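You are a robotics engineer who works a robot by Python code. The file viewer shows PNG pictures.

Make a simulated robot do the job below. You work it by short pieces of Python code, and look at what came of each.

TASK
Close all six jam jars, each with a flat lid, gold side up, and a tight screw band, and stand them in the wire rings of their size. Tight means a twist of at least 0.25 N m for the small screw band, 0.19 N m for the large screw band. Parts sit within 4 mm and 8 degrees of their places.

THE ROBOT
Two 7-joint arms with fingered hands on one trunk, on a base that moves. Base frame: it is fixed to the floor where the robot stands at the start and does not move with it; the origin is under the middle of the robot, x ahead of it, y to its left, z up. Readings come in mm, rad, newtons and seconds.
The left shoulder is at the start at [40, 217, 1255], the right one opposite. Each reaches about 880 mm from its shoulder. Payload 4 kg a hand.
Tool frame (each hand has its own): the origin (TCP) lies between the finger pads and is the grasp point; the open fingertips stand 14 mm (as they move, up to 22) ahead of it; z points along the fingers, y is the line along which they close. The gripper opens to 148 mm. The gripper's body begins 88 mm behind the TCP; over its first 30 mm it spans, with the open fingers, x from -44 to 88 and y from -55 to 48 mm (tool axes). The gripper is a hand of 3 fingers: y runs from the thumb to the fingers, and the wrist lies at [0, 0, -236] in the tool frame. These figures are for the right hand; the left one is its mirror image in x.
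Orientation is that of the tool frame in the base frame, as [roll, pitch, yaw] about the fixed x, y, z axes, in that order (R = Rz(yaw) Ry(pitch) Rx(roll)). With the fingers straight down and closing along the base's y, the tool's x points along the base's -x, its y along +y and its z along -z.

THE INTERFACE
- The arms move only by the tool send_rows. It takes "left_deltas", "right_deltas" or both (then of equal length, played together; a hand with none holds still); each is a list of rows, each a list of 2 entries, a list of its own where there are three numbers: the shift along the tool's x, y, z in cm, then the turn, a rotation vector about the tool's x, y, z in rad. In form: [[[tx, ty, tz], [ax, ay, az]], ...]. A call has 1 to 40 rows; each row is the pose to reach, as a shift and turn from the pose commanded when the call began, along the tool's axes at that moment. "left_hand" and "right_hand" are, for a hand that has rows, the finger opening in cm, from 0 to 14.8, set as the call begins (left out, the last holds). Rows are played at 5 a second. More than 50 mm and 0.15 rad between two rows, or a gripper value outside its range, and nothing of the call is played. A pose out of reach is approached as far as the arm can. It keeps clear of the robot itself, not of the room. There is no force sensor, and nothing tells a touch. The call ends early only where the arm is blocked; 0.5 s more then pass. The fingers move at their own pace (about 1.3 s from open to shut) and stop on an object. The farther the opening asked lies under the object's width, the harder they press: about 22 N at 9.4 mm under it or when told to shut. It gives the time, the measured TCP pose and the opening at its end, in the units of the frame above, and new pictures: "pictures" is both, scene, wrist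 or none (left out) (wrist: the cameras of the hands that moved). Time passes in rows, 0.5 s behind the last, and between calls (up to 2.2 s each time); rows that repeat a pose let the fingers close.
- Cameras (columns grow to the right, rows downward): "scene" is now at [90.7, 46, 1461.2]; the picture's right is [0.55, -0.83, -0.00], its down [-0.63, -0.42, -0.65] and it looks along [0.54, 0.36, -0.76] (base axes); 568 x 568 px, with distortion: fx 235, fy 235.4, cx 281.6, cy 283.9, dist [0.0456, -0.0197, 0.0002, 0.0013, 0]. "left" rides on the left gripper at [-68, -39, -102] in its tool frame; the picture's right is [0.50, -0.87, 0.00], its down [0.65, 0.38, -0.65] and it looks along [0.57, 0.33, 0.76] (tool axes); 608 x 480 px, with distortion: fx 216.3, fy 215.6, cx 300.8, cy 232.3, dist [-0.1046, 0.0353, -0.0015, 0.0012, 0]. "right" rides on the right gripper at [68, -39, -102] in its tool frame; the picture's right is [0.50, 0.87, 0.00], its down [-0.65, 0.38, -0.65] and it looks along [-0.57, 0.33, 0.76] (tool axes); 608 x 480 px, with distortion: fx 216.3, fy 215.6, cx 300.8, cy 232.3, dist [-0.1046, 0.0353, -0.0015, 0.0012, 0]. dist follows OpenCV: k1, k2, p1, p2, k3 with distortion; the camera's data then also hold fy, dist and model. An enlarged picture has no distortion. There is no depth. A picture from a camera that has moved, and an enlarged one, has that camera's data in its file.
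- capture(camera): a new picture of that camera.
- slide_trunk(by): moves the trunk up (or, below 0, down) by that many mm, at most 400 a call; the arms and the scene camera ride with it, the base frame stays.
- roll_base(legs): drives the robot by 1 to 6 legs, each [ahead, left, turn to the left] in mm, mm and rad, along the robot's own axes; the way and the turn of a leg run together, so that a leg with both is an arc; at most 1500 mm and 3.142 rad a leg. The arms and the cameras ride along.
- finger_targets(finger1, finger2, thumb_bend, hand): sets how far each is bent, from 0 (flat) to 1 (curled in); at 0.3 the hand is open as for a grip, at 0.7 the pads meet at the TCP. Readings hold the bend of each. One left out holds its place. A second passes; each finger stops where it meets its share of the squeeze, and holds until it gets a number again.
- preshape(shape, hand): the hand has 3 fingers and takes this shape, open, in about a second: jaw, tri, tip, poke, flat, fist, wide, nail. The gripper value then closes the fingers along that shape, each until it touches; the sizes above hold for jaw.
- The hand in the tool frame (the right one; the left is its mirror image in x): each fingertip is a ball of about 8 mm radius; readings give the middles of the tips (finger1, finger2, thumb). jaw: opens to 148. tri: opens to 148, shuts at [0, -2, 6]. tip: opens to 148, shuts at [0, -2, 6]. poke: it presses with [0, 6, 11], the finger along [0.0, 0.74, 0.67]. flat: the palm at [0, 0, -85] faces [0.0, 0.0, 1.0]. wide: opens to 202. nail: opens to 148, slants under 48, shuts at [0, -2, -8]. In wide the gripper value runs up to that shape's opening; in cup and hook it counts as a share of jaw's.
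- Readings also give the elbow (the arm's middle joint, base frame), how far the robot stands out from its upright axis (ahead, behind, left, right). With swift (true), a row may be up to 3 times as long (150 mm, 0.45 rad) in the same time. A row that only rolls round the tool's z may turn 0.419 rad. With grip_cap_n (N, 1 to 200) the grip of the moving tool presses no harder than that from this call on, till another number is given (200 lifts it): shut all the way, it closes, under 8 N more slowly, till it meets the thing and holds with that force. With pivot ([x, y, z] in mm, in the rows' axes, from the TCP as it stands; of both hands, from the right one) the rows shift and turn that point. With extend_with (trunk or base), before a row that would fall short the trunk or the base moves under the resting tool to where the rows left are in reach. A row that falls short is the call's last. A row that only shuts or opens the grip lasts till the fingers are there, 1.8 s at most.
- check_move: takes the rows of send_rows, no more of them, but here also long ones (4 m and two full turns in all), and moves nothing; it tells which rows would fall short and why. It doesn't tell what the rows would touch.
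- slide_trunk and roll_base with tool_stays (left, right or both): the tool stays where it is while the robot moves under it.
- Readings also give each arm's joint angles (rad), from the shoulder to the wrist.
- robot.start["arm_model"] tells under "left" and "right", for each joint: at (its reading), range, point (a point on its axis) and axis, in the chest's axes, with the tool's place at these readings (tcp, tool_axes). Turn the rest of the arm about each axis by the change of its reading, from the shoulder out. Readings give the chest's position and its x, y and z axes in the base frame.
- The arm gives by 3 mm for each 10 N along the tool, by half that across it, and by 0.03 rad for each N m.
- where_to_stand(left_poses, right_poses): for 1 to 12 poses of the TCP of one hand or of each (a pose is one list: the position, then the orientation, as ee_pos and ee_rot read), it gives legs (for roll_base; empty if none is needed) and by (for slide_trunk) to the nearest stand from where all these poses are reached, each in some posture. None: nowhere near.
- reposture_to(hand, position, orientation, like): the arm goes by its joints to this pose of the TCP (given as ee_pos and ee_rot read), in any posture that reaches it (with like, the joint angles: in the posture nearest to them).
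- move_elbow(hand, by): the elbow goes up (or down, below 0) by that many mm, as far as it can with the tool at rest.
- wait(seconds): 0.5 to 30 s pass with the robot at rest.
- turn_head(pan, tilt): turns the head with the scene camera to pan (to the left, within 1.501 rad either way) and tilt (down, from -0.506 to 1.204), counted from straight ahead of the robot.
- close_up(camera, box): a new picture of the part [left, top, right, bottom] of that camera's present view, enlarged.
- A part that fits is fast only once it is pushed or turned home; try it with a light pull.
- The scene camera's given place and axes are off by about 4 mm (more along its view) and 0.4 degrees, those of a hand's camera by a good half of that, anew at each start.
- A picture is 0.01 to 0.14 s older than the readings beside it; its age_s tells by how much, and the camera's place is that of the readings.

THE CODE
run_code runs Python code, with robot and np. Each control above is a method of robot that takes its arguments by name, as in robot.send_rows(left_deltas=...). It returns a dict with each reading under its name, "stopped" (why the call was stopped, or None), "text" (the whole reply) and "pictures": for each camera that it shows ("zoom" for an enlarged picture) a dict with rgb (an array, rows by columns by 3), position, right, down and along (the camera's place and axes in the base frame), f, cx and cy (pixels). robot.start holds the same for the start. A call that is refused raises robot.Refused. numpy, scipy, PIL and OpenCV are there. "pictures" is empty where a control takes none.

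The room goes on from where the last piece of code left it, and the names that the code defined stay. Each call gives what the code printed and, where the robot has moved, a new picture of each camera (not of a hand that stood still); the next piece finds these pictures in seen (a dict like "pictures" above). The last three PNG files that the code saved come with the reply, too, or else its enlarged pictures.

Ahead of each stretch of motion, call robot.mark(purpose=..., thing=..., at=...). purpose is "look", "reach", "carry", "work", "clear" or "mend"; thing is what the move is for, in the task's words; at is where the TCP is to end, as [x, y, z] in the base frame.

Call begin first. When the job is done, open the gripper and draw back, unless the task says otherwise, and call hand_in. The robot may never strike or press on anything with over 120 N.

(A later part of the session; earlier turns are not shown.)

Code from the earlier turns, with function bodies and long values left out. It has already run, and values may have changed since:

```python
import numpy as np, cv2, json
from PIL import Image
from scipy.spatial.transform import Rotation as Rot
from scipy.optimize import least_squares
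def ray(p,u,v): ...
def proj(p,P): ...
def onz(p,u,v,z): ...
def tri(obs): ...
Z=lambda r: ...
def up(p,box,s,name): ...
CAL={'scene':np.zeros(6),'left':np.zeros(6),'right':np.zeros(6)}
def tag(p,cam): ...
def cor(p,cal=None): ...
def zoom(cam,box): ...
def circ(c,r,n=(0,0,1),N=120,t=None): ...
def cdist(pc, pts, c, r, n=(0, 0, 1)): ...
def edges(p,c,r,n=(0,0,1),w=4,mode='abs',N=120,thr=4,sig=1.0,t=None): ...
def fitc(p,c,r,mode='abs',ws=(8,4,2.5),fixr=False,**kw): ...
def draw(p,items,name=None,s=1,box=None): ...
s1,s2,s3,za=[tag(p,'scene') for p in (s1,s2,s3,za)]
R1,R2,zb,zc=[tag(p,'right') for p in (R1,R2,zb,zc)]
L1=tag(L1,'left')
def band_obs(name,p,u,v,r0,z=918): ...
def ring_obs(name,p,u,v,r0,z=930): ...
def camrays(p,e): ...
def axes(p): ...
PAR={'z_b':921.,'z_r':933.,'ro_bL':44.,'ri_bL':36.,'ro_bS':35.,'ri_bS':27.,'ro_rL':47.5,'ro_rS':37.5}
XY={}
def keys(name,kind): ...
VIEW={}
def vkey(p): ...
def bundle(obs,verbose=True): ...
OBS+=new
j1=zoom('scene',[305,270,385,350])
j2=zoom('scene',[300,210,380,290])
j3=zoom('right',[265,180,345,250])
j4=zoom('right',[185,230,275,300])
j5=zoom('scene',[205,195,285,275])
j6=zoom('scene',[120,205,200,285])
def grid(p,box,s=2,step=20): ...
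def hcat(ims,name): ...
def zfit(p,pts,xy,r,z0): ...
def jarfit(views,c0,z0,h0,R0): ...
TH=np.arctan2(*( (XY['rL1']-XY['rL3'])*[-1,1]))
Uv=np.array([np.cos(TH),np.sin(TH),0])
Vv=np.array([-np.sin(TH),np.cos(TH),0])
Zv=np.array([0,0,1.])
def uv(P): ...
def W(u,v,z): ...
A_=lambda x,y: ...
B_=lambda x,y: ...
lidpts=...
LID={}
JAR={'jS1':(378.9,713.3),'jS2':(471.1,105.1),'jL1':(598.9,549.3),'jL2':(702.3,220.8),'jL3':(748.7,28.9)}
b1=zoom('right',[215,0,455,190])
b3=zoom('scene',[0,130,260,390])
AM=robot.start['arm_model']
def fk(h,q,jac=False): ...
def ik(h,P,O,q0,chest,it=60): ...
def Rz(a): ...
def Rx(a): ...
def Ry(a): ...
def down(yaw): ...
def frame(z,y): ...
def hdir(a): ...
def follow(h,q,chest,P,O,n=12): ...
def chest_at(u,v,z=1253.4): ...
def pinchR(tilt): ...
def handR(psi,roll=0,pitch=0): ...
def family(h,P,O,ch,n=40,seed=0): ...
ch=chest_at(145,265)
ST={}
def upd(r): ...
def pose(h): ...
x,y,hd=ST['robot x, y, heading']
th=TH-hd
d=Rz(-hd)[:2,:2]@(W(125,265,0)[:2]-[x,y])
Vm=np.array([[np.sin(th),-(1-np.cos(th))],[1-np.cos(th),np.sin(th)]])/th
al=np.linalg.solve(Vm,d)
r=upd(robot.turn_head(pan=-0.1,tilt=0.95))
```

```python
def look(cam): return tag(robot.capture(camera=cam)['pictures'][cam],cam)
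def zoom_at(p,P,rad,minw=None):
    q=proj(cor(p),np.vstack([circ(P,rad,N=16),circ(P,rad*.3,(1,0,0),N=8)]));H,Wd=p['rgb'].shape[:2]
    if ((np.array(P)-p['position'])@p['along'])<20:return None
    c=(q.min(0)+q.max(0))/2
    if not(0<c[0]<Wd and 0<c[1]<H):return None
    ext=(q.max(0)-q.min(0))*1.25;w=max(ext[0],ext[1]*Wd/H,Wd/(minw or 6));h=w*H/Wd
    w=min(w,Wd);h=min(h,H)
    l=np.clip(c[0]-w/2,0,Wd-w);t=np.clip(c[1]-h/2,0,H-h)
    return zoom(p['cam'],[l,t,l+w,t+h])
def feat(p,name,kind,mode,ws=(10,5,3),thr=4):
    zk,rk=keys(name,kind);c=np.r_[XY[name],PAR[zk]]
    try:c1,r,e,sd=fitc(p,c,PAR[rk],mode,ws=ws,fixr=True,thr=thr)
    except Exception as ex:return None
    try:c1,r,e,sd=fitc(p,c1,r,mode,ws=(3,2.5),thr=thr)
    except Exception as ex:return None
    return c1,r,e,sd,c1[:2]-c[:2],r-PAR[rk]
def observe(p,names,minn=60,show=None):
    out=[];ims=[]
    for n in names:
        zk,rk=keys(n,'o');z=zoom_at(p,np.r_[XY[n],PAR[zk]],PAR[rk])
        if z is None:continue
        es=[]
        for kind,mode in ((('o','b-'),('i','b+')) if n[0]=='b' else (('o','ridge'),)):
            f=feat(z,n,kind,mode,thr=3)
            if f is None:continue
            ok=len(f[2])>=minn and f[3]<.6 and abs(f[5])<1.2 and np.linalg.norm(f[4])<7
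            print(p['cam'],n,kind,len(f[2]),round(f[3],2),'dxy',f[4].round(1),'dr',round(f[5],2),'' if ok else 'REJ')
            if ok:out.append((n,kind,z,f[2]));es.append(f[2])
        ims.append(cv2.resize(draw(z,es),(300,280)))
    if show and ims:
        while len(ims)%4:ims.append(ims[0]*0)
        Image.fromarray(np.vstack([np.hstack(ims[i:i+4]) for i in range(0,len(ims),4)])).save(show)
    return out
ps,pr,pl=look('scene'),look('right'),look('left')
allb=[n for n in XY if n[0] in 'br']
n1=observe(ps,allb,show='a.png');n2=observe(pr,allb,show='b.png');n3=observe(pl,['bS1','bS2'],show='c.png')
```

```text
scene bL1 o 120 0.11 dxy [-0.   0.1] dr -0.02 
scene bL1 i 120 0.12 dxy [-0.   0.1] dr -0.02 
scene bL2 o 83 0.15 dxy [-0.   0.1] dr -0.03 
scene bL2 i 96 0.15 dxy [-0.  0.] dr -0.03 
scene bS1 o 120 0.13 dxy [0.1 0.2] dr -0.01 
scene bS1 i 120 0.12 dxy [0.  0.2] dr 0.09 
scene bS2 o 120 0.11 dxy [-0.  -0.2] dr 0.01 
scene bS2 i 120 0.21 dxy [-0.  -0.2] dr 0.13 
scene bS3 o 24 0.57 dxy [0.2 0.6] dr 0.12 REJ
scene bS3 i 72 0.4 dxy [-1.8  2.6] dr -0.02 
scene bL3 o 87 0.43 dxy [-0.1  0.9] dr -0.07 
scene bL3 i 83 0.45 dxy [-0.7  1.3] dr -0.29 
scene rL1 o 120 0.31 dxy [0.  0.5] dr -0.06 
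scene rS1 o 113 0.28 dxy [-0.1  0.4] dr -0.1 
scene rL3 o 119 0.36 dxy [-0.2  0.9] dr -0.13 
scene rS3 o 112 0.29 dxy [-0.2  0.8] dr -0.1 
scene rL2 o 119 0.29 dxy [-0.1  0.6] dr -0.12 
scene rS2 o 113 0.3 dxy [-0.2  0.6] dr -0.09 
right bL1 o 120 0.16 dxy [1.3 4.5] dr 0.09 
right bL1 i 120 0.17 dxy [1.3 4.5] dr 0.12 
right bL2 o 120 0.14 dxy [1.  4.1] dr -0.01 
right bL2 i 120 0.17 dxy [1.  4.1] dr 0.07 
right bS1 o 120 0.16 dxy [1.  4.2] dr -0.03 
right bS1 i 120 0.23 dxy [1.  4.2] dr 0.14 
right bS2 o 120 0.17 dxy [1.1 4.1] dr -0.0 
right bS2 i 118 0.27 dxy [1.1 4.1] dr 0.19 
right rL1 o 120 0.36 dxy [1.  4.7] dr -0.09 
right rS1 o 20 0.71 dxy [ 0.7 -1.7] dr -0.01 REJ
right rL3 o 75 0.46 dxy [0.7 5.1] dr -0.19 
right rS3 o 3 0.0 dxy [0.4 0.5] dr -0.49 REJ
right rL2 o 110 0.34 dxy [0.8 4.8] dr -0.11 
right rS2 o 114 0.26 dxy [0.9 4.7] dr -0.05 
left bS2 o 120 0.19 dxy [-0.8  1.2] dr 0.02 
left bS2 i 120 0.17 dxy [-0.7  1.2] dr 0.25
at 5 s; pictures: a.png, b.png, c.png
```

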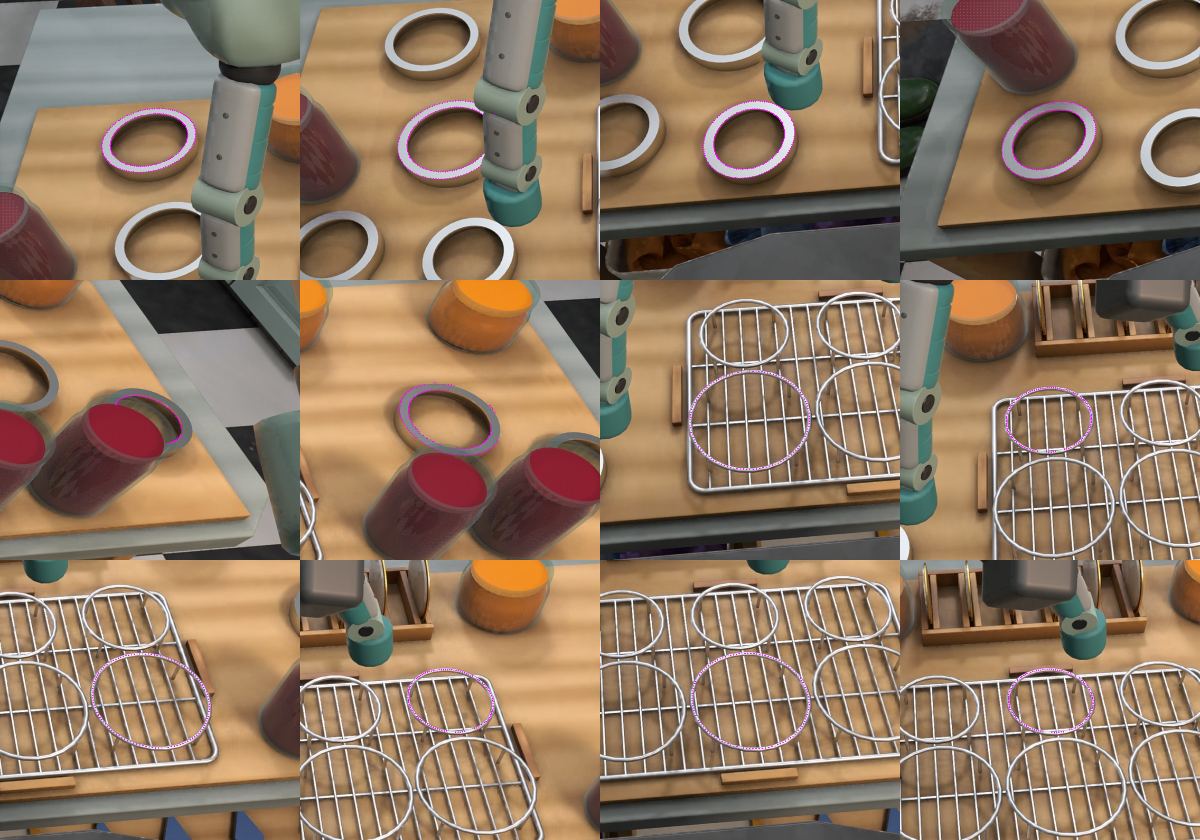

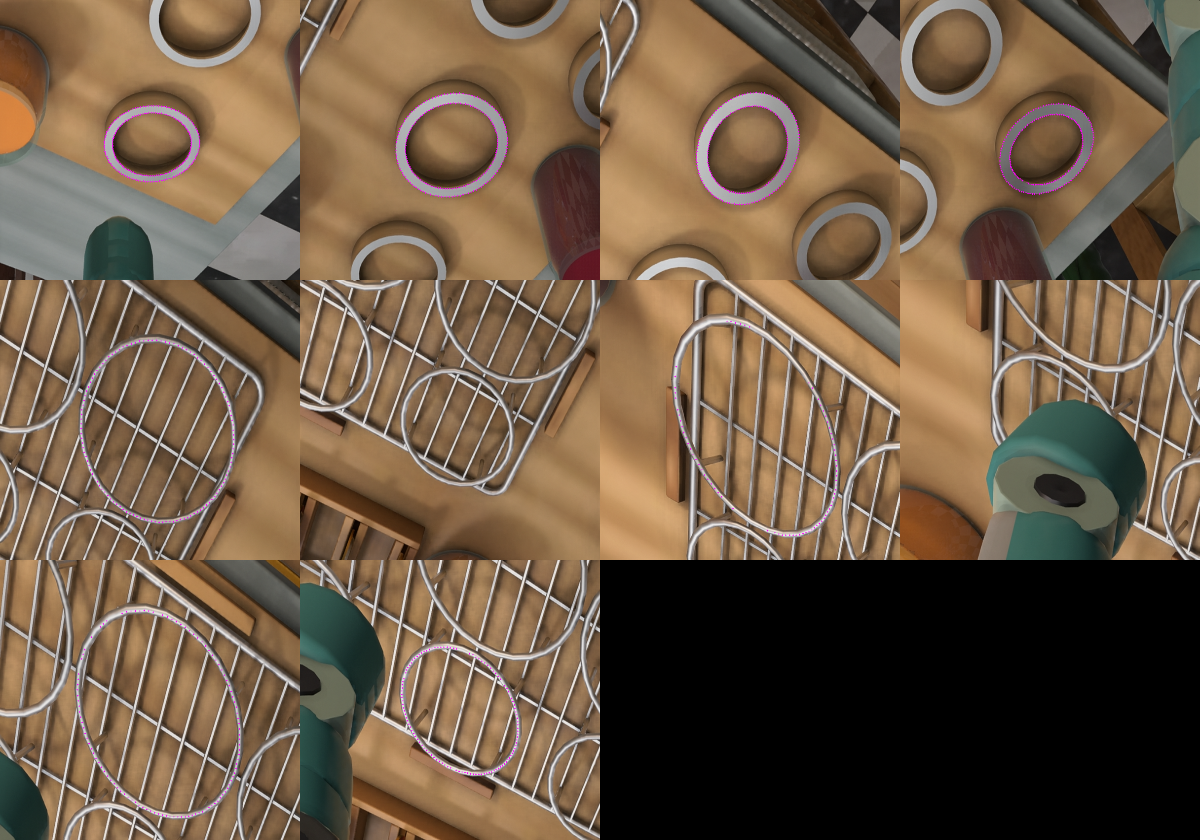

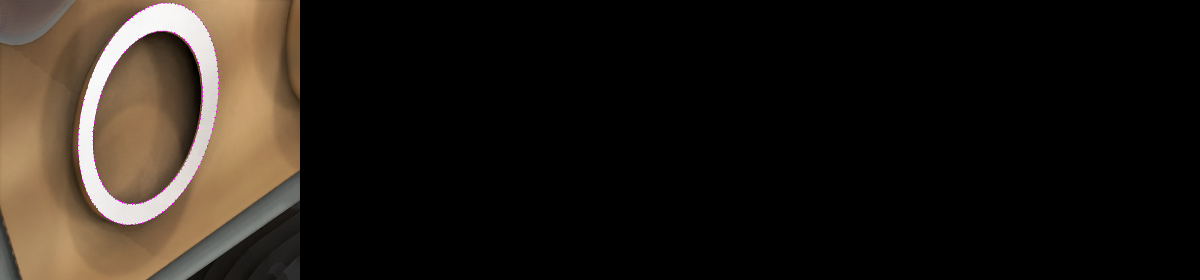

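```python
OBS+=[o for o in n1 if o[0] not in('bS3','bL3')]+n2+n3
bundle(OBS)
for k,v in VIEW.items():print(k[:4],v.round(1))
print(pr['position'],pose('right')[0]+pose('right')[1]@[68,-39,-102], pr['along'], pose('right')[1]@[-.57,.33,.76])
print(pl['position'],pose('left')[0]+pose('left')[1]@[-68,-39,-102])
```

```text
scene [-0.9  1.8 -7.  -2.4  3.2 -1.4] +- [1.  1.2 1.4 1.  1.1 1.1]
left [-1.  -0.5  3.6 -4.  -3.7  1.1] +- [1.1 1.2 1.5 1.5 1.4 1.3]
right [ 0.4  0.6 -2.9  2.8 -0.6 -2. ] +- [1.  1.2 1.4 1.  1.1 1.1]
{'ri_bL': (35.8, 0.1), 'ri_bS': (26.8, 0.0), 'ro_bL': (43.3, 0.1), 'ro_bS': (34.4, 0.1), 'ro_rL': (46.7, 0.1), 'ro_rS': (36.8, 0.1), 'z_b': (925.4, 1.6), 'z_r': (938.2, 1.6)}
{'bL1': [540.0, 684.4], 'bL2': [429.2, 616.6], 'bL3': [599.2, 63.7], 'bS1': [324.3, 554.6], 'bS2': [307.2, 659.7], 'bS3': [572.9, -50.2], 'rL1': [394.5, 420.3], 'rL2': [425.3, 325.4], 'rL3': [456.0, 230.3], 'rS1': [480.0, 448.1], 'rS2': [510.7, 353.1], 'rS3': [541.6, 258.0]} sd xy 1.2
rms 0.33 view max [0.4 0.4 0.4 0.8 0.5 0.6]
('left', 416.3, 371.3, 1298.9) [ 0.4  0.2  0.  -0.4  0.3  0.6]
('right', 244.6, -22.6, 1308.3) [ 0.1  0.4  0.4 -0.7  0.  -0.2]
('scene', 90.7, 46.0, 1461.2) [ 0.   0.2  0.   0.  -0.  -0. ]
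('left', 314.2, 776.0, 1299.1) [-0.4 -0.2  0.   0.2 -0.5 -0.5]
('right', 276.2, 350.5, 1308.1) [-0.1 -0.4 -0.4  0.8 -0.1  0.1]
('scene', 129.9, 320.4, 1454.1) [-0.  -0.1 -0.1 -0.1  0.1 -0. ]
[ 276.2  350.5 1308.1] [ 275.32307308  349.51117445 1307.83945492] [ 0.4359  0.4864 -0.7573] [ 0.43880589  0.48933974 -0.76118067]
[ 314.2  776.  1299.1] [ 313.57613704  779.14248409 1299.67140387]
at 5 s; pictures: none, as the robot has not moved
```

```python
def rel(r,p,h):
    P=np.array(r[h+'_ee_pos']);R=Rot.from_euler('xyz',r[h+'_ee_rot']).as_matrix()
    cR=np.array(r['chest axes']).T;cp=np.array(r['chest position']);f,o=fk(h,r[h+'_joint angles'])
    print(h,'cam in tool',(R.T@(p['position']-P)).round(1),Rot.from_matrix(R.T@axes(p)).as_rotvec().round(4),'fk-read',(cR@f+cp-P).round(1),'fk-cam',((cR@o).T@(p['position']-cR@f-cp)).round(1))
for h,p in (('left',pl),('right',pr)):
    rel(robot.start,robot.start['pictures'][h],h);rel(ST,p,h)
c=robot.capture(camera='left');print(c.keys());print(c['text']);print(c['pictures']['left']['position'],seen['left']['position'],ST['left_ee_pos'],ST['right_ee_pos'])
```

```text
left cam in tool [ -68.6  -40.6 -101.6] [-0.6441  0.3746 -1.0009] fk-read [-3.3 -3.   1.3] fk-cam [ -72.2  -37.4 -100.1]
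left cam in tool [ -67.6  -42.2 -101.4] [-0.6446  0.3734 -1.002 ] fk-read [-3.3 -3.7  2.2] fk-cam [-72.1 -39.6 -99.1]
right cam in tool [  69.4  -40.  -102.5] [-0.6463 -0.3722  1.0009] fk-read [-3.7 -3.2  0.8] fk-cam [  65.3  -36.7 -102. ]
right cam in tool [  66.9  -38.3 -102.3] [-0.6469 -0.3716  1.0023] fk-read [-3.2 -1.9  2.3] fk-cam [  63.   -37.1 -100.3]
dict_keys(['stopped', 'text', 'taken', 'pictures'])
taken
[ 314.2  776.  1299.1] [ 314.2  776.  1299.1] [236.8, 794.5, 1197.6] [327.8, 407.5, 1205.7]
at 5 s; pictures: none, as the robot has not moved
```

```python
MOUNT={'left':np.array([-68,-39.5,-102.]),'right':np.array([68,-39.5,-102.])}
def fuse(p,r):
    h=p['cam']
    if h in MOUNT and not p.get('fused'):
        R=Rot.from_euler('xyz',r[h+'_ee_rot']).as_matrix()
        p['position']=(np.array(p['position'])+np.array(r[h+'_ee_pos'])+R@MOUNT[h])/2;p['fused']=True
    return p
for p in (R1,R2,zb,zc,L1,j3,j4):fuse(p,robot.start)
for o in n2+n3:fuse(o[2],ST)
fuse(pl,ST);fuse(pr,ST)
def tag(p,cam):
    p=dict(p);p['cam']=cam;return fuse(p,ST)
import inspect
VPRI=[.8,.8,.8,.8,.8,.8]
def bundle(obs,verbose=True):
    names=sorted({o[0] for o in obs});views=sorted({vkey(o[2]) for o in obs})
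    pk=sorted({k for o in obs for k in keys(o[0],o[1])})
    D=[]
    for name,kind,p,e in obs:
        e=e[::max(1,len(e)//14)]
        if name not in XY:
            z=PAR[keys(name,kind)[0]];P=np.array([onz(cor(p),u,v,z) for u,v in e])
            s=np.linalg.lstsq(np.c_[2*P[:,:2],np.ones(len(P))],(P[:,:2]**2).sum(1),rcond=None)[0];XY[name]=s[:2]
        D.append((names.index(name),[pk.index(k) for k in keys(name,kind)],['scene','left','right'].index(p['cam']),views.index(vkey(p)),np.array(p['position'],float),axes(p),camrays(p,e)))
    n0=18;n1=n0+6*len(views);n2=n1+len(pk)
    sc=np.array([1,1,1,1e-3,1e-3,1e-3])
    x0=np.r_[np.concatenate([CAL[c]/sc for c in ('scene','left','right')]),np.concatenate([VIEW.get(v,np.zeros(6)) for v in views]),[PAR[k] for k in pk],np.concatenate([XY[n] for n in names])]
    pri=np.r_[[3,3,5,6,6,6],[1.8,1.8,3,3.5,3.5,3.5]*2,VPRI*len(views)]
    def g(c,z,r,xy,o,A,d):
        oo=o+A@c[:3];dd=d@(A@Rot.from_rotvec(c[3:]*1e-3).as_matrix()).T
        t=(z-oo[2])/dd[:,2];P=oo[:2]+dd[:,:2]*t[:,None]-xy
        rr=np.linalg.norm(P,axis=1);nr=P/rr[:,None]
        k=1/np.sqrt(1+((nr*dd[:,:2]).sum(1)/dd[:,2])**2)
        return (rr-r)*k/(.15+t*4e-4)
    x=x0.copy()
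    for it in range(4):
        H=np.zeros((len(x),len(x)));b=np.zeros(len(x));i=np.arange(n1);H[i,i]=1/pri**2;b[:n1]=-x[:n1]/pri**2;ss=[]
        for ni,(zi,ri),ci,vi,o,A,d in D:
            y=np.r_[x[ci*6:ci*6+6]+x[n0+vi*6:n0+vi*6+6],x[n1+zi],x[n1+ri],x[n2+2*ni:n2+2*ni+2]]
            G=lambda y:g(y[:6],y[6],y[7],y[8:],o,A,d);r0=G(y)
            J=np.stack([(G(y+.01*e)-r0)/.01 for e in np.eye(10)],1);J=np.c_[J[:,:6],J]
            idx=np.r_[ci*6+np.arange(6),n0+vi*6+np.arange(6),n1+zi,n1+ri,n2+2*ni,n2+2*ni+1]
            w=1/(1+(r0/2)**2) if it else np.ones(len(r0))
            H[np.ix_(idx,idx)]+=(J.T*w)@J;b[idx]-=(J.T*w)@r0;ss.append(r0)
        x+=np.linalg.solve(H,b)
    sd=np.sqrt(np.diag(np.linalg.inv(H)))
    for i,c in enumerate(('scene','left','right')):
        CAL[c]=x[i*6:i*6+6]*sc
        if verbose:print(c,x[i*6:i*6+6].round(1),'+-',sd[i*6:i*6+6].round(1))
    for i,k in enumerate(pk):PAR[k]=x[n1+i]
    for i,n in enumerate(names):XY[n]=x[n2+2*i:n2+2*i+2]
    for i,v in enumerate(views):VIEW[v]=x[n0+6*i:n0+6*i+6]
    if verbose:
        print({k:(round(x[n1+i],1),round(sd[n1+i],1)) for i,k in enumerate(pk)})
        print({n:uv(XY[n]).round(1).tolist() for n in names}, 'sd xy',sd[n2:].mean().round(1))
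        print('rms',np.sqrt(np.mean(np.concatenate(ss)**2)).round(2),'view max',np.abs(x[n0:n1].reshape(-1,6)).max(0).round(1))
def cor(p,cal=None):
    c=(cal or CAL)[p['cam']]+VIEW.get(vkey(p),np.zeros(6))*[1,1,1,1e-3,1e-3,1e-3]
    A=axes(p);B=A@Rot.from_rotvec(c[3:]).as_matrix()
    q=dict(p);q['position']=np.array(p['position'])+A@c[:3];q['right'],q['down'],q['along']=B.T
    return q
VIEW.clear();bundle(OBS)
JZ={}
ims=[]
for n,p in (('jS1',ps),('jS2',ps),('jS3',ps),('jL1',ps),('jL2',ps),('jL3',ps),('jL1',pr),('jL2',pr),('jS1',pr)):
    z=zoom_at(p,np.r_[JAR[n],960 if n[1]=='S' else 940],62);JZ[n,p['cam']]=z;ims.append(cv2.resize(z['rgb'],(400,400)))
Image.fromarray(np.vstack([np.hstack(ims[i:i+3]) for i in (0,3,6)])).save('a.png')
```

```text
scene [ 0.1  1.7 -6.4 -1.8  2.2 -2.2] +- [1.3 1.4 1.7 1.  1.3 1.4]
left [-0.3 -0.9  3.3 -2.6 -3.2  0.6] +- [1.3 1.3 1.6 1.6 1.5 1.6]
right [ 0.1  0.8 -2.5  2.2 -0.3 -3. ] +- [1.2 1.3 1.6 1.1 1.3 1.4]
{'ri_bL': (35.8, 0.1), 'ri_bS': (26.8, 0.1), 'ro_bL': (43.4, 0.1), 'ro_bS': (34.4, 0.1), 'ro_rL': (46.7, 0.1), 'ro_rS': (36.8, 0.1), 'z_b': (925.4, 1.7), 'z_r': (938.2, 1.7)}
{'bL1': [725.4, 484.3], 'bL2': [599.0, 453.7], 'bL3': [590.5, -124.4], 'bS1': [480.1, 427.0], 'bS2': [496.2, 532.2], 'bS3': [530.5, -224.7], 'rL1': [505.6, 277.7], 'rL2': [505.6, 177.9], 'rL3': [505.6, 78.0], 'rS1': [595.4, 277.7], 'rS2': [595.5, 177.9], 'rS3': [595.6, 78.0]} sd xy 1.4
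rms 0.42 view max [0.2 0.3 0.3 0.5 0.1 0.1]
at 5 s; pictures: a.png
```

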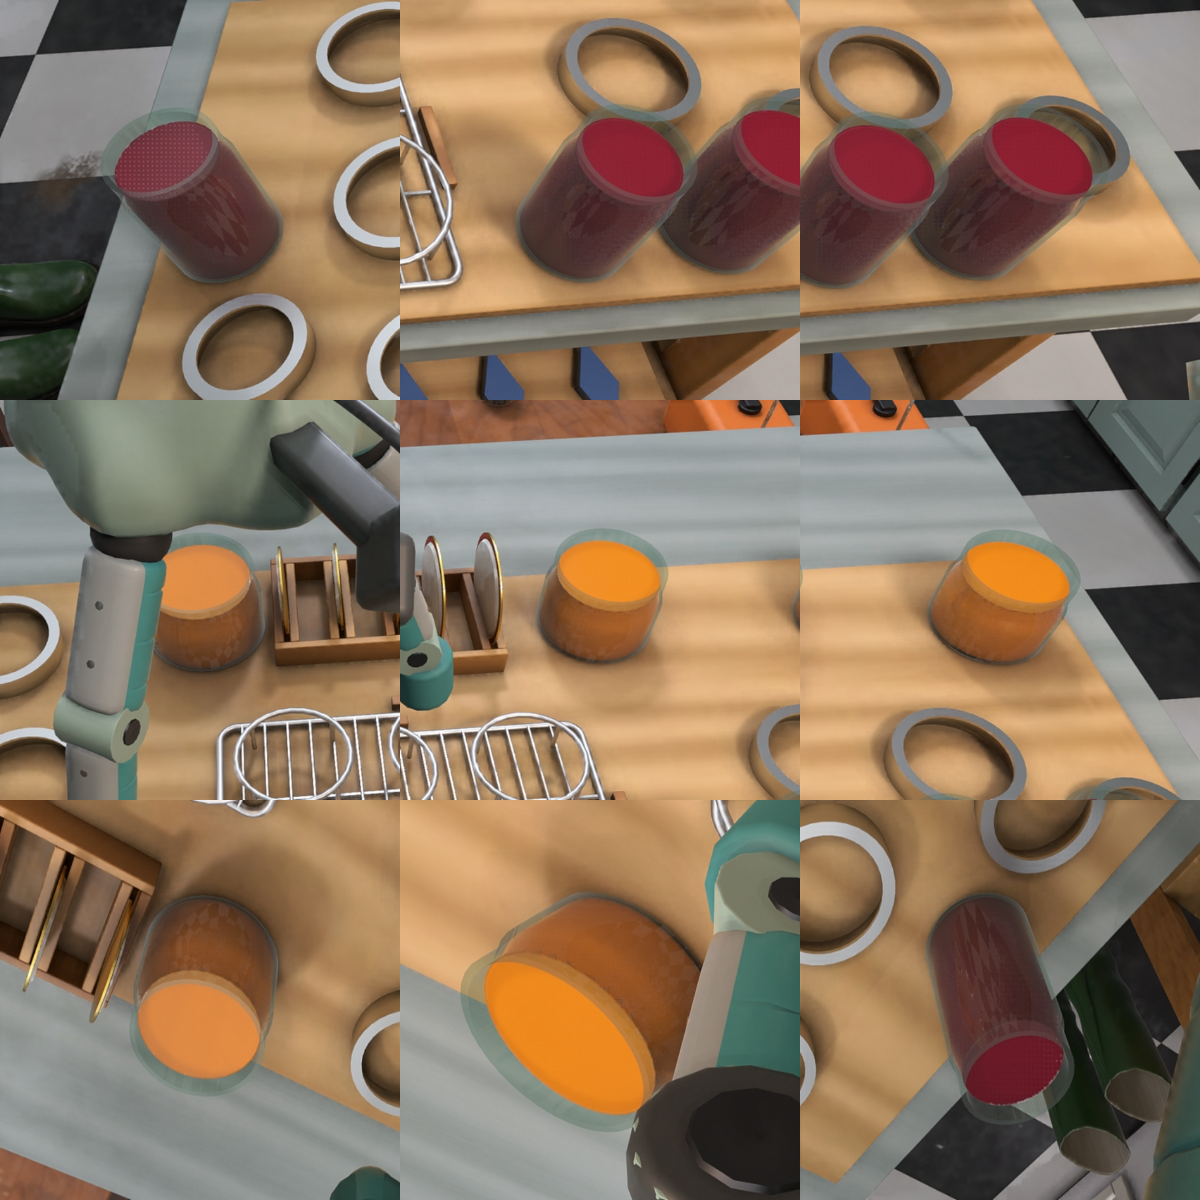

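```python
PAR.update(zj_jL=960.,rj_jL=37.3,zn_jL=968.5,rn_jL=37.3,zt_jL=968.5,rt_jL=39.6,zj_jS=996.,rj_jS=28.,zn_jS=1004.,rn_jS=28.,zt_jS=1004.,rt_jS=30.5,zb_jL=910.,rb_jL=41.5,zb_jS=910.,rb_jS=31.5)
for n,p in JAR.items():XY[n]=np.array(p,float)
XY['jL1']=np.array([596.,549.])
def arc(p,xy,far,half=1.2,N=50):
    d=np.array(xy)-p['position'][:2];a=np.arctan2(d[1],d[0])+(0 if far else np.pi)
    return a+np.linspace(-half,half,N)
def jar_edges(p,n,xy,w,kinds='jnt'):
    col=np.array([-.5,0,.85]) if n[1]=='L' else np.array([-.3,.9,.3])
    E={}
    for k in kinds:
        zk,rk=keys(n,k);c=np.r_[xy,PAR[zk]]
        t=arc(p,xy,k in 'jt',{'j':1.35,'n':1.2,'t':1.3,'b':1.0}[k])
        mode={'j':(-.8,.3,.5) if n[1]=='L' else col,'n':col,'t':(.8,.4,.4),'b':(.8,.5,.2)}[k]
        E[k]=edges(p,c,PAR[rk],w=w if k!='t' else min(w,3),mode=mode,t=t,thr=2)
    return E
def jar_fit(p,n,xy=None,ws=(10,6,3),kinds='jn'):
    xy=np.array(XY[n] if xy is None else xy,float);pc=cor(p)
    for w in ws:
        E=jar_edges(p,n,xy,w,kinds)
        f=lambda x:np.concatenate([cdist(pc,e,[x[0],x[1],PAR[keys(n,k)[0]]],PAR[keys(n,k)[1]]) for k,e in E.items() if len(e)])
        xy=least_squares(f,xy,loss='cauchy',f_scale=w/4).x
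    out={}
    for k,e in E.items():
        if len(e)<8:continue
        zk,rk=keys(n,k)
        g=lambda x:np.r_[cdist(pc,e,[xy[0]+x[0],xy[1]+x[1],PAR[zk]],PAR[rk]+x[2]),x*.3]
        s=least_squares(g,[0,0,0],loss='cauchy',f_scale=.5);out[k]=e[abs(s.fun[:-3])<.9]
    return xy,out
JV=[(n,z) for (n,c),z in JZ.items()]+[('jS2',j1),('jL2',j2),('jS2',j3),('jL3',j4),('jL1',j5),('jS1',j6),('jS3',zc)]
def montage(ims,name,n=4,sz=(300,280)):
    ims=[cv2.resize(i,sz,interpolation=cv2.INTER_AREA) for i in ims]
    while len(ims)%n:ims.append(ims[0]*0)
    Image.fromarray(np.vstack([np.hstack(ims[i:i+n]) for i in range(0,len(ims),n)])).save(name)
def crop(p,im,P,rad):
    q=proj(cor(p),circ(P,rad,N=16));c=q.mean(0);h=(q.max(0)-q.min(0)).max()/2
    M=np.array([[150/h,0,150-c[0]*150/h],[0,150/h,150-c[1]*150/h]]);return cv2.warpAffine(im,M,(300,300),flags=cv2.INTER_CUBIC)
jo=[];ims=[]
for n,z in JV:
    xy,E=jar_fit(z,n,ws=(14,8,4,3));print(n,z['cam'],uv(xy).round(1),{k:len(e) for k,e in E.items()})
    jo+=[(n,k,z,e) for k,e in E.items() if len(e)>20]
    ims.append(crop(z,draw(z,list(E.values())),np.r_[xy,PAR['zn_'+n[:2]]],52))
montage(ims,'a.png',4,(300,300))
```

```text
Traceback (most recent call last):
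  File "code22", line 40, in <module>
    xy,E=jar_fit(z,n,ws=(14,8,4,3));print(n,z['cam'],uv(xy).round(1),{k:len(e) for k,e in E.items()})
         ~~~~~~~^^^^^^^^^^^^^^^^^^^
  File "code22", line 20, in jar_fit
    E=jar_edges(p,n,xy,w,kinds)
  File "code22", line 15, in jar_edges
    E[k]=edges(p,c,PAR[rk],w=w if k!='t' else min(w,3),mode=mode,t=t,thr=2)
         ~~~~~^^^^^^^^^^^^^^^^^^^^^^^^^^^^^^^^^^^^^^^^^^^^^^^^^^^^^^^^^^^^^
  File "code5", line 38, in edges
    if mode=='abs':sc=np.linalg.norm(g,axis=1)
       ^^^^^^^^^^^
ValueError: The truth value of an array with more than one element is ambiguous. Use a.any() or a.all()
at 5 s; pictures: none, as the robot has not moved
```

```python
def jar_edges(p,n,xy,w,kinds='jnt'):
    col=(-.5,0,.85) if n[1]=='L' else (-.3,.9,.3)
    E={}
    for k in kinds:
        zk,rk=keys(n,k);c=np.r_[xy,PAR[zk]]
        t=arc(p,xy,k in 'jt',{'j':1.35,'n':1.2,'t':1.3,'b':1.0}[k])
        mode={'j':(-.8,.3,.5) if n[1]=='L' else col,'n':col,'t':(.8,.4,.4),'b':(.8,.5,.2)}[k]
        E[k]=edges(p,c,PAR[rk],w=w if k!='t' else min(w,3),mode=mode,t=t,thr=2)
    return E
jo=[];ims=[]
for n,z in JV:
    xy,E=jar_fit(z,n,ws=(14,8,4,3));print(n,z['cam'],uv(xy).round(1),{k:len(e) for k,e in E.items()})
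    jo+=[(n,k,z,e) for k,e in E.items() if len(e)>20]
    ims.append(crop(z,draw(z,list(E.values())),np.r_[xy,PAR['zn_'+n[:2]]],52))
montage(ims,'a.png',4,(300,300))
```

```text
jS1 scene [581.2 564. ] {'j': 50, 'n': 48}
jS2 scene [480.9 -46.8] {'j': 50, 'n': 50}
jS3 scene [ 478.4 -135. ] {'j': 50, 'n': 50}
jL1 scene [736.  337.2] {'j': 37, 'n': 41}
jL2 scene [738.   -8.1] {'j': 50, 'n': 49}
jL3 scene [ 722.8 -205.8] {'j': 50, 'n': 48}
jL1 right [736.2 337. ] {'j': 50, 'n': 50}
jL2 right [738.   -8.4] {'j': 50, 'n': 50}
jS1 right [580.9 564.5] {'j': 47, 'n': 50}
jS2 scene [481.  -46.1] {'j': 48, 'n': 35}
jL2 scene [736.9  -7.5] {'j': 50, 'n': 8}
jS2 right [481.3 -45.6] {'j': 50, 'n': 41}
jL3 right [ 723.2 -205.2] {'j': 50, 'n': 50}
jL1 scene [735.8 337.5] {'j': 36, 'n': 34}
jS1 scene [581.1 562.6] {'j': 48, 'n': 47}
jS3 right [ 478.7 -133.8] {'j': 50, 'n': 50}
at 5 s; pictures: a.png
```

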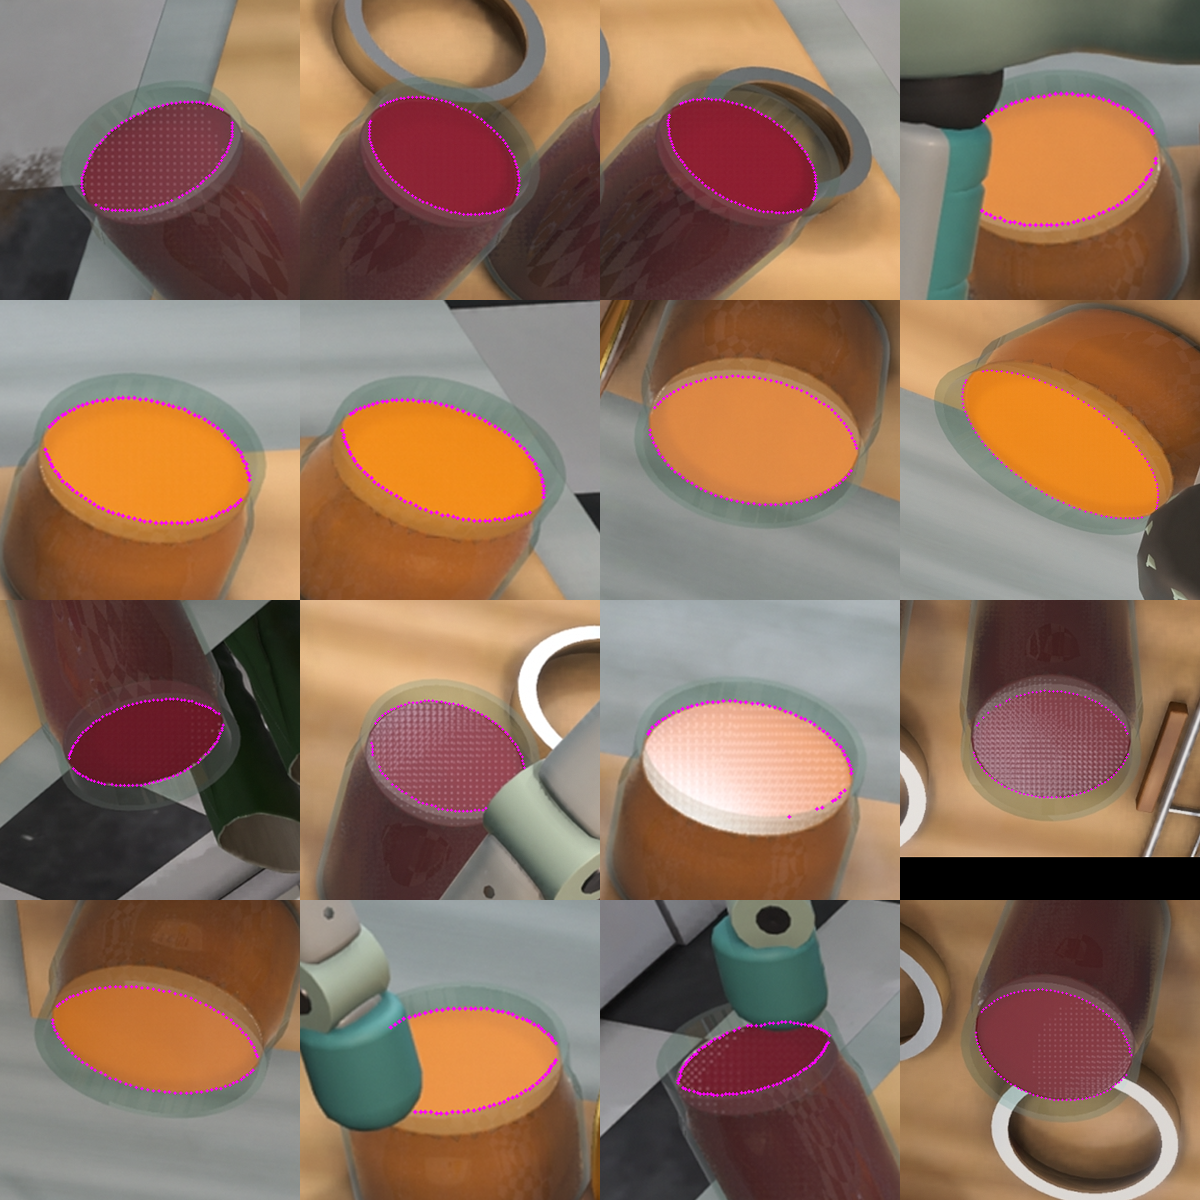

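```python
OBS+=[o for o in jo if not(o[2] is j2)]
bundle(OBS,False)
for n,z in JV:
    E=jar_edges(z,n,XY[n],3,'tb')
    for k,e in E.items():
        zk,rk=keys(n,k);pc=cor(z)
        if len(e)>30:
            s=least_squares(lambda x:cdist(pc,e,np.r_[XY[n],x[0]],x[1]),[PAR[zk],PAR[rk]],loss='cauchy',f_scale=.4);ok=abs(s.fun)<.7
            if ok.sum()>33:OBS.append((n,k,z,e[ok]))
bundle(OBS)
zl1=zoom_at(ps,W(737,250,950),60);zl2=zoom_at(ps,W(737,110,950),60);zl3=zoom_at(pr,W(737,230,950),70);zl4=zoom_at(pr,W(737,120,950),70)
hcat([grid(zl1,(150,150,420,420),2),grid(zl2,(150,150,420,420),2)],'a.png');hcat([grid(zl3,(0,0,608,480),1),grid(zl4,(0,0,608,480),1)],'b.png')
```

```text
scene [-0.1  1.5 -6.3 -2.2  2.5 -2.3] +- [1.2 1.4 1.7 0.9 1.2 1.4]
left [-0.2 -1.   3.3 -2.9 -2.7  0.9] +- [1.3 1.3 1.6 1.5 1.5 1.5]
right [ 0.1  0.8 -2.6  2.4 -0.3 -3. ] +- [1.2 1.3 1.6 0.9 1.2 1.3]
{'rb_jL': (42.7, 0.3), 'rb_jS': (30.7, 0.3), 'ri_bL': (35.7, 0.1), 'ri_bS': (26.7, 0.1), 'rj_jL': (36.9, 0.2), 'rj_jS': (28.2, 0.1), 'rn_jL': (37.0, 0.2), 'rn_jS': (27.9, 0.1), 'ro_bL': (43.3, 0.1), 'ro_bS': (34.4, 0.1), 'ro_rL': (46.7, 0.1), 'ro_rS': (36.7, 0.1), 'rt_jL': (39.9, 0.2), 'z_b': (925.7, 1.7), 'z_r': (938.3, 1.7), 'zb_jL': (910.8, 1.8), 'zb_jS': (908.7, 1.8), 'zj_jL': (960.1, 1.7), 'zj_jS': (995.9, 1.7), 'zn_jL': (969.3, 1.7), 'zn_jS': (1005.5, 1.7), 'zt_jL': (969.0, 1.7)}
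{'bL1': [724.9, 484.0], 'bL2': [598.7, 453.5], 'bL3': [590.2, -124.4], 'bS1': [479.9, 426.8], 'bS2': [496.0, 531.9], 'bS3': [530.2, -224.6], 'jL1': [735.1, 336.6], 'jL2': [736.9, -7.7], 'jL3': [721.9, -204.9], 'jS1': [579.9, 562.8], 'jS2': [480.2, -45.7], 'jS3': [477.6, -133.7], 'rL1': [505.4, 277.6], 'rL2': [505.5, 177.9], 'rL3': [505.5, 78.0], 'rS1': [595.2, 277.7], 'rS2': [595.3, 177.9], 'rS3': [595.3, 78.0]} sd xy 1.4
rms 0.39 view max [0.2 0.4 0.3 0.6 0.1 0.1]
at 5 s; pictures: a.png, b.png
```

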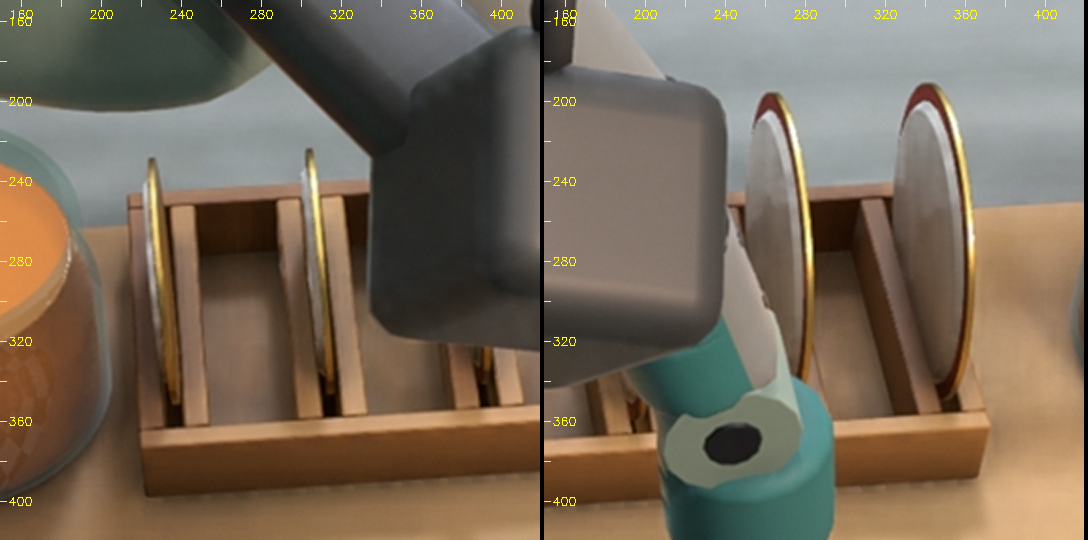

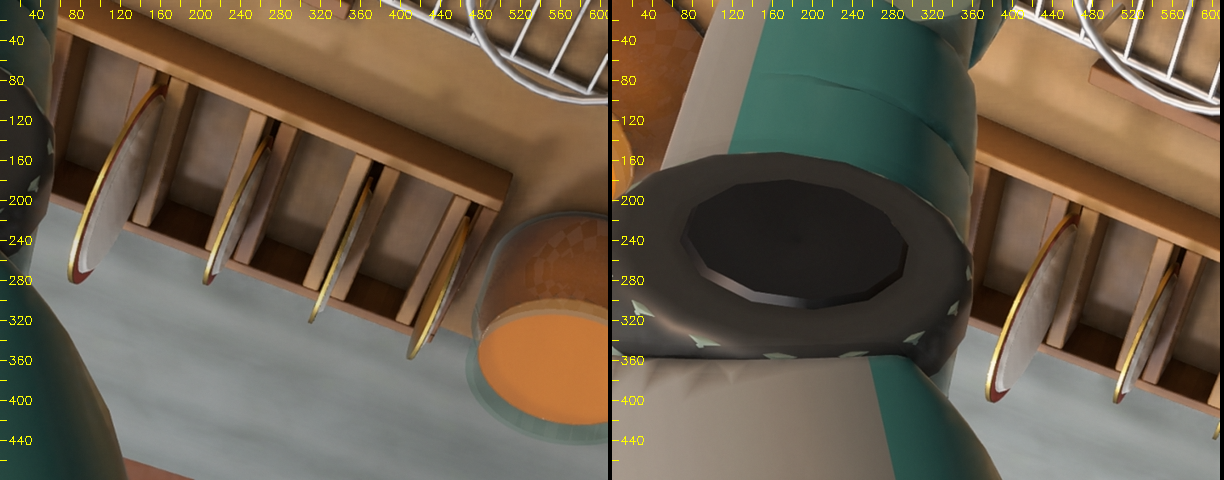

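```python
TH0=TH
for k,(pa,pb) in lidpts.items():
    x0=LID[k]
    def f(x):
        n=Vv+Uv*x[4]+Zv*x[5];n/=np.linalg.norm(n);out=[]
        for p,pts in ((za,pa),(zb,pb)):
            d=np.stack([cdist(cor(p),np.array(pts),x[:3]+s*n,x[3],n) for s in (-1,1)])
            sg=np.sign(cdist(cor(p),proj(cor(p),x[:3]),x[:3],x[3],n))[0]
            out+=list((-sg*d).min(0))
        return np.r_[out,x[4]/.02,x[5]/.05,(x[2]-x[3]-913)/.7]
    s=least_squares(f,x0);LID[k]=s.x
    print(k,s.x.round(2),'uv',uv(s.x).round(1),'top',(s.x[2]+s.x[3]).round(1),'bot',(s.x[2]-s.x[3]).round(1),np.std(s.fun).round(2))
def lidn(k):x=LID[k];n=Vv+Uv*x[4]+Zv*x[5];return n/np.linalg.norm(n)
def lid_items(ks,N=24):
    return [circ(LID[k][:3]+s*lidn(k),LID[k][3]-dr,lidn(k),N=N) for k in ks for s,dr in ((-1,0),(3,4.5))]
hcat([draw(zl1,lid_items((1,2)),s=4,box=(210,210,340,370)),draw(zl2,lid_items((5,6)),s=3,box=(230,170,390,370))],'a.png')
draw(zl3,lid_items((1,2,3,4)),'b.png',s=3,box=(50,60,500,380))
```

```text
1 [617.2  491.56 943.11  30.21  -0.01  -0.01] uv [738.8 276.9] top 973.3 bot 912.9 0.53
2 [628.72 452.87 943.5   30.41  -0.01  -0.01] uv [737.8 236.6] top 973.9 bot 913.1 0.3
3 [641.81 415.83 943.27  30.21  -0.    -0.01] uv [738.9 197.3] top 973.5 bot 913.1 0.22
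4 [653.33 377.95 952.38  39.47  -0.    -0.02] uv [738.1 157.7] top 991.9 bot 912.9 0.8
5 [665.58 339.78 952.59  39.51  -0.    -0.03] uv [738.  117.6] top 992.1 bot 913.1 0.64
6 [678.06 301.99 952.44  39.34  -0.    -0.03] uv [738.2  77.8] top 991.8 bot 913.1 0.39
at 5 s; pictures: a.png, b.png
```

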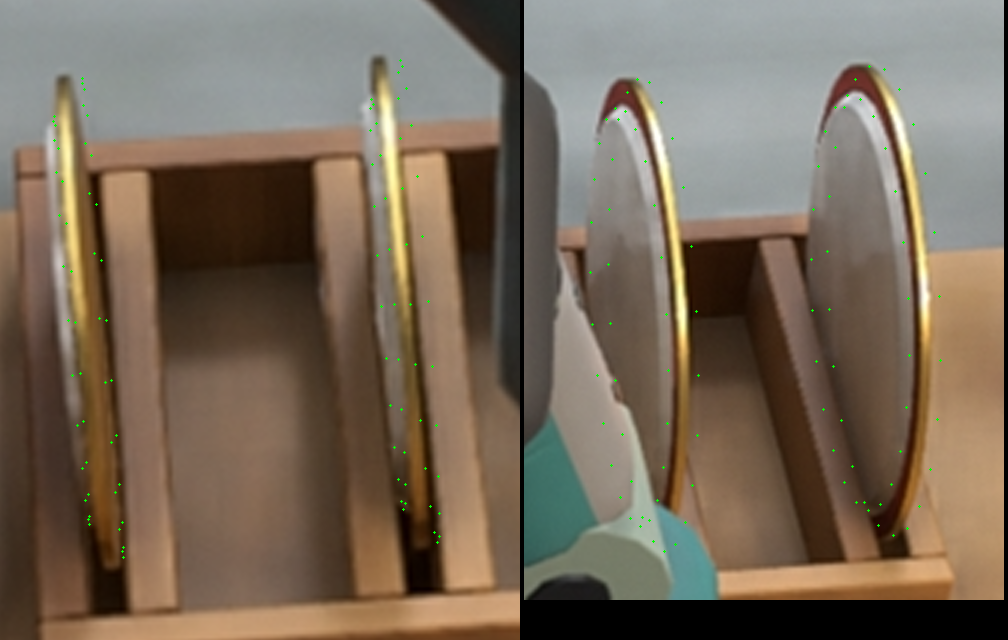

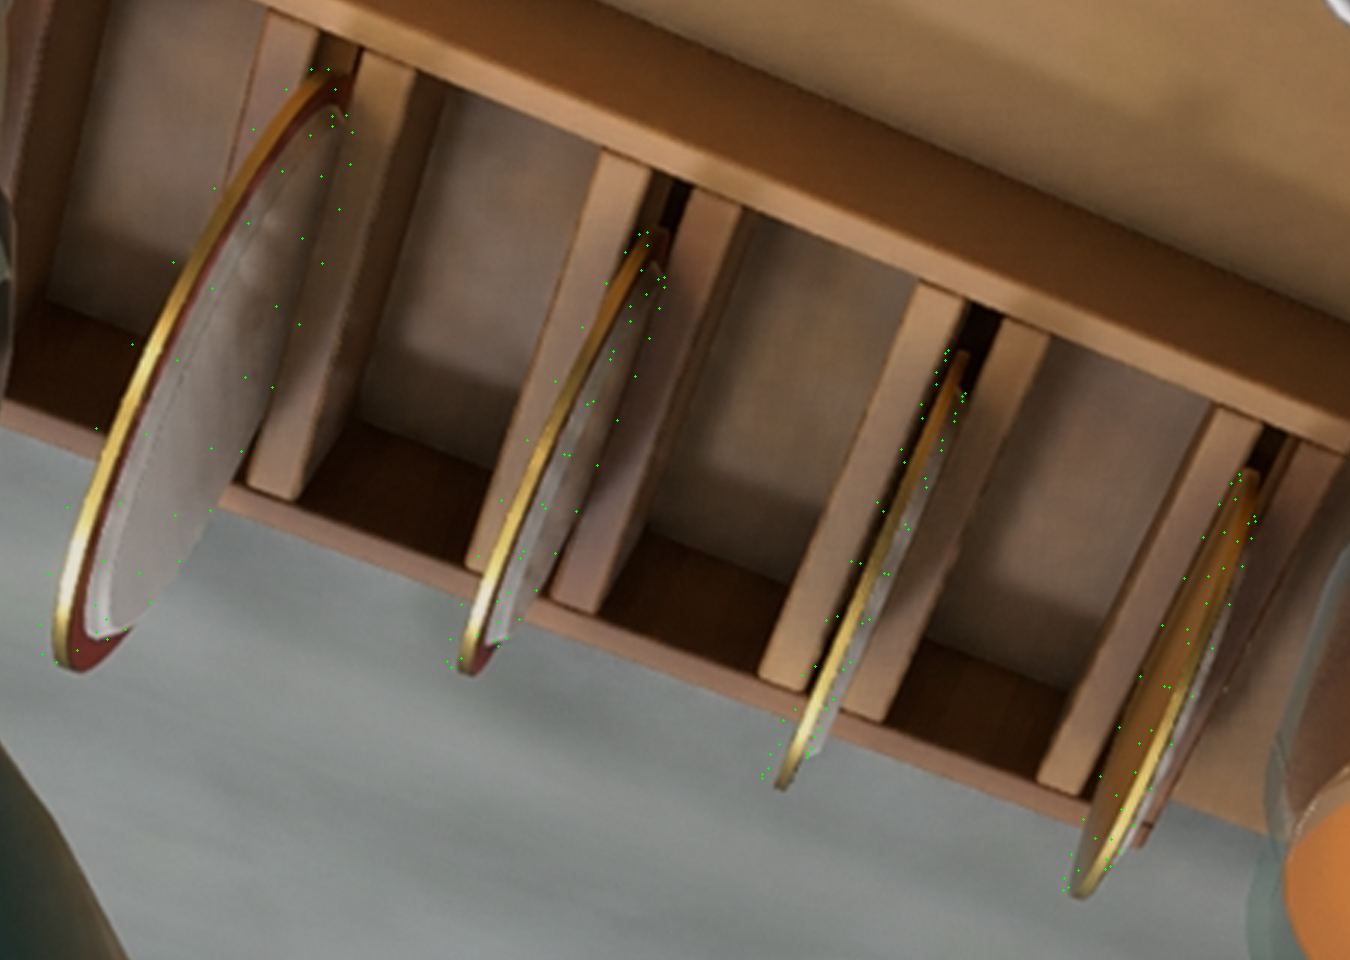

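```python
def tips(h):P,R=pose(h);return P+np.array(ST[h+'_fingertips'])@R.T
ims=[]
T=tips('right')
for i in (0,1,2):
    z=zoom_at(ps,T[i]+[0,0,25],40)
    if z is None:continue
    d=T[i]-cor(z)['position']
    ims.append(cv2.resize(draw(z,[circ(T[i],8,d,N=30),circ(T[i],12,d,N=16),np.array([T[i]+[0,0,k] for k in range(0,100,10)])]),(568,568)))
hcat(ims[:2],'a.png')
ims=[]
for i in (0,2):
    z=zoom_at(pr,T[i]+[0,0,10],30);d=T[i]-cor(z)['position']
    ims.append(draw(z,[circ(T[i],8,d,N=30),circ(T[i],12,d,N=16),np.array([T[i]+[0,0,k] for k in range(0,60,10)])]))
hcat(ims,'b.png')
```

```text
at 5 s; pictures: a.png, b.png
```

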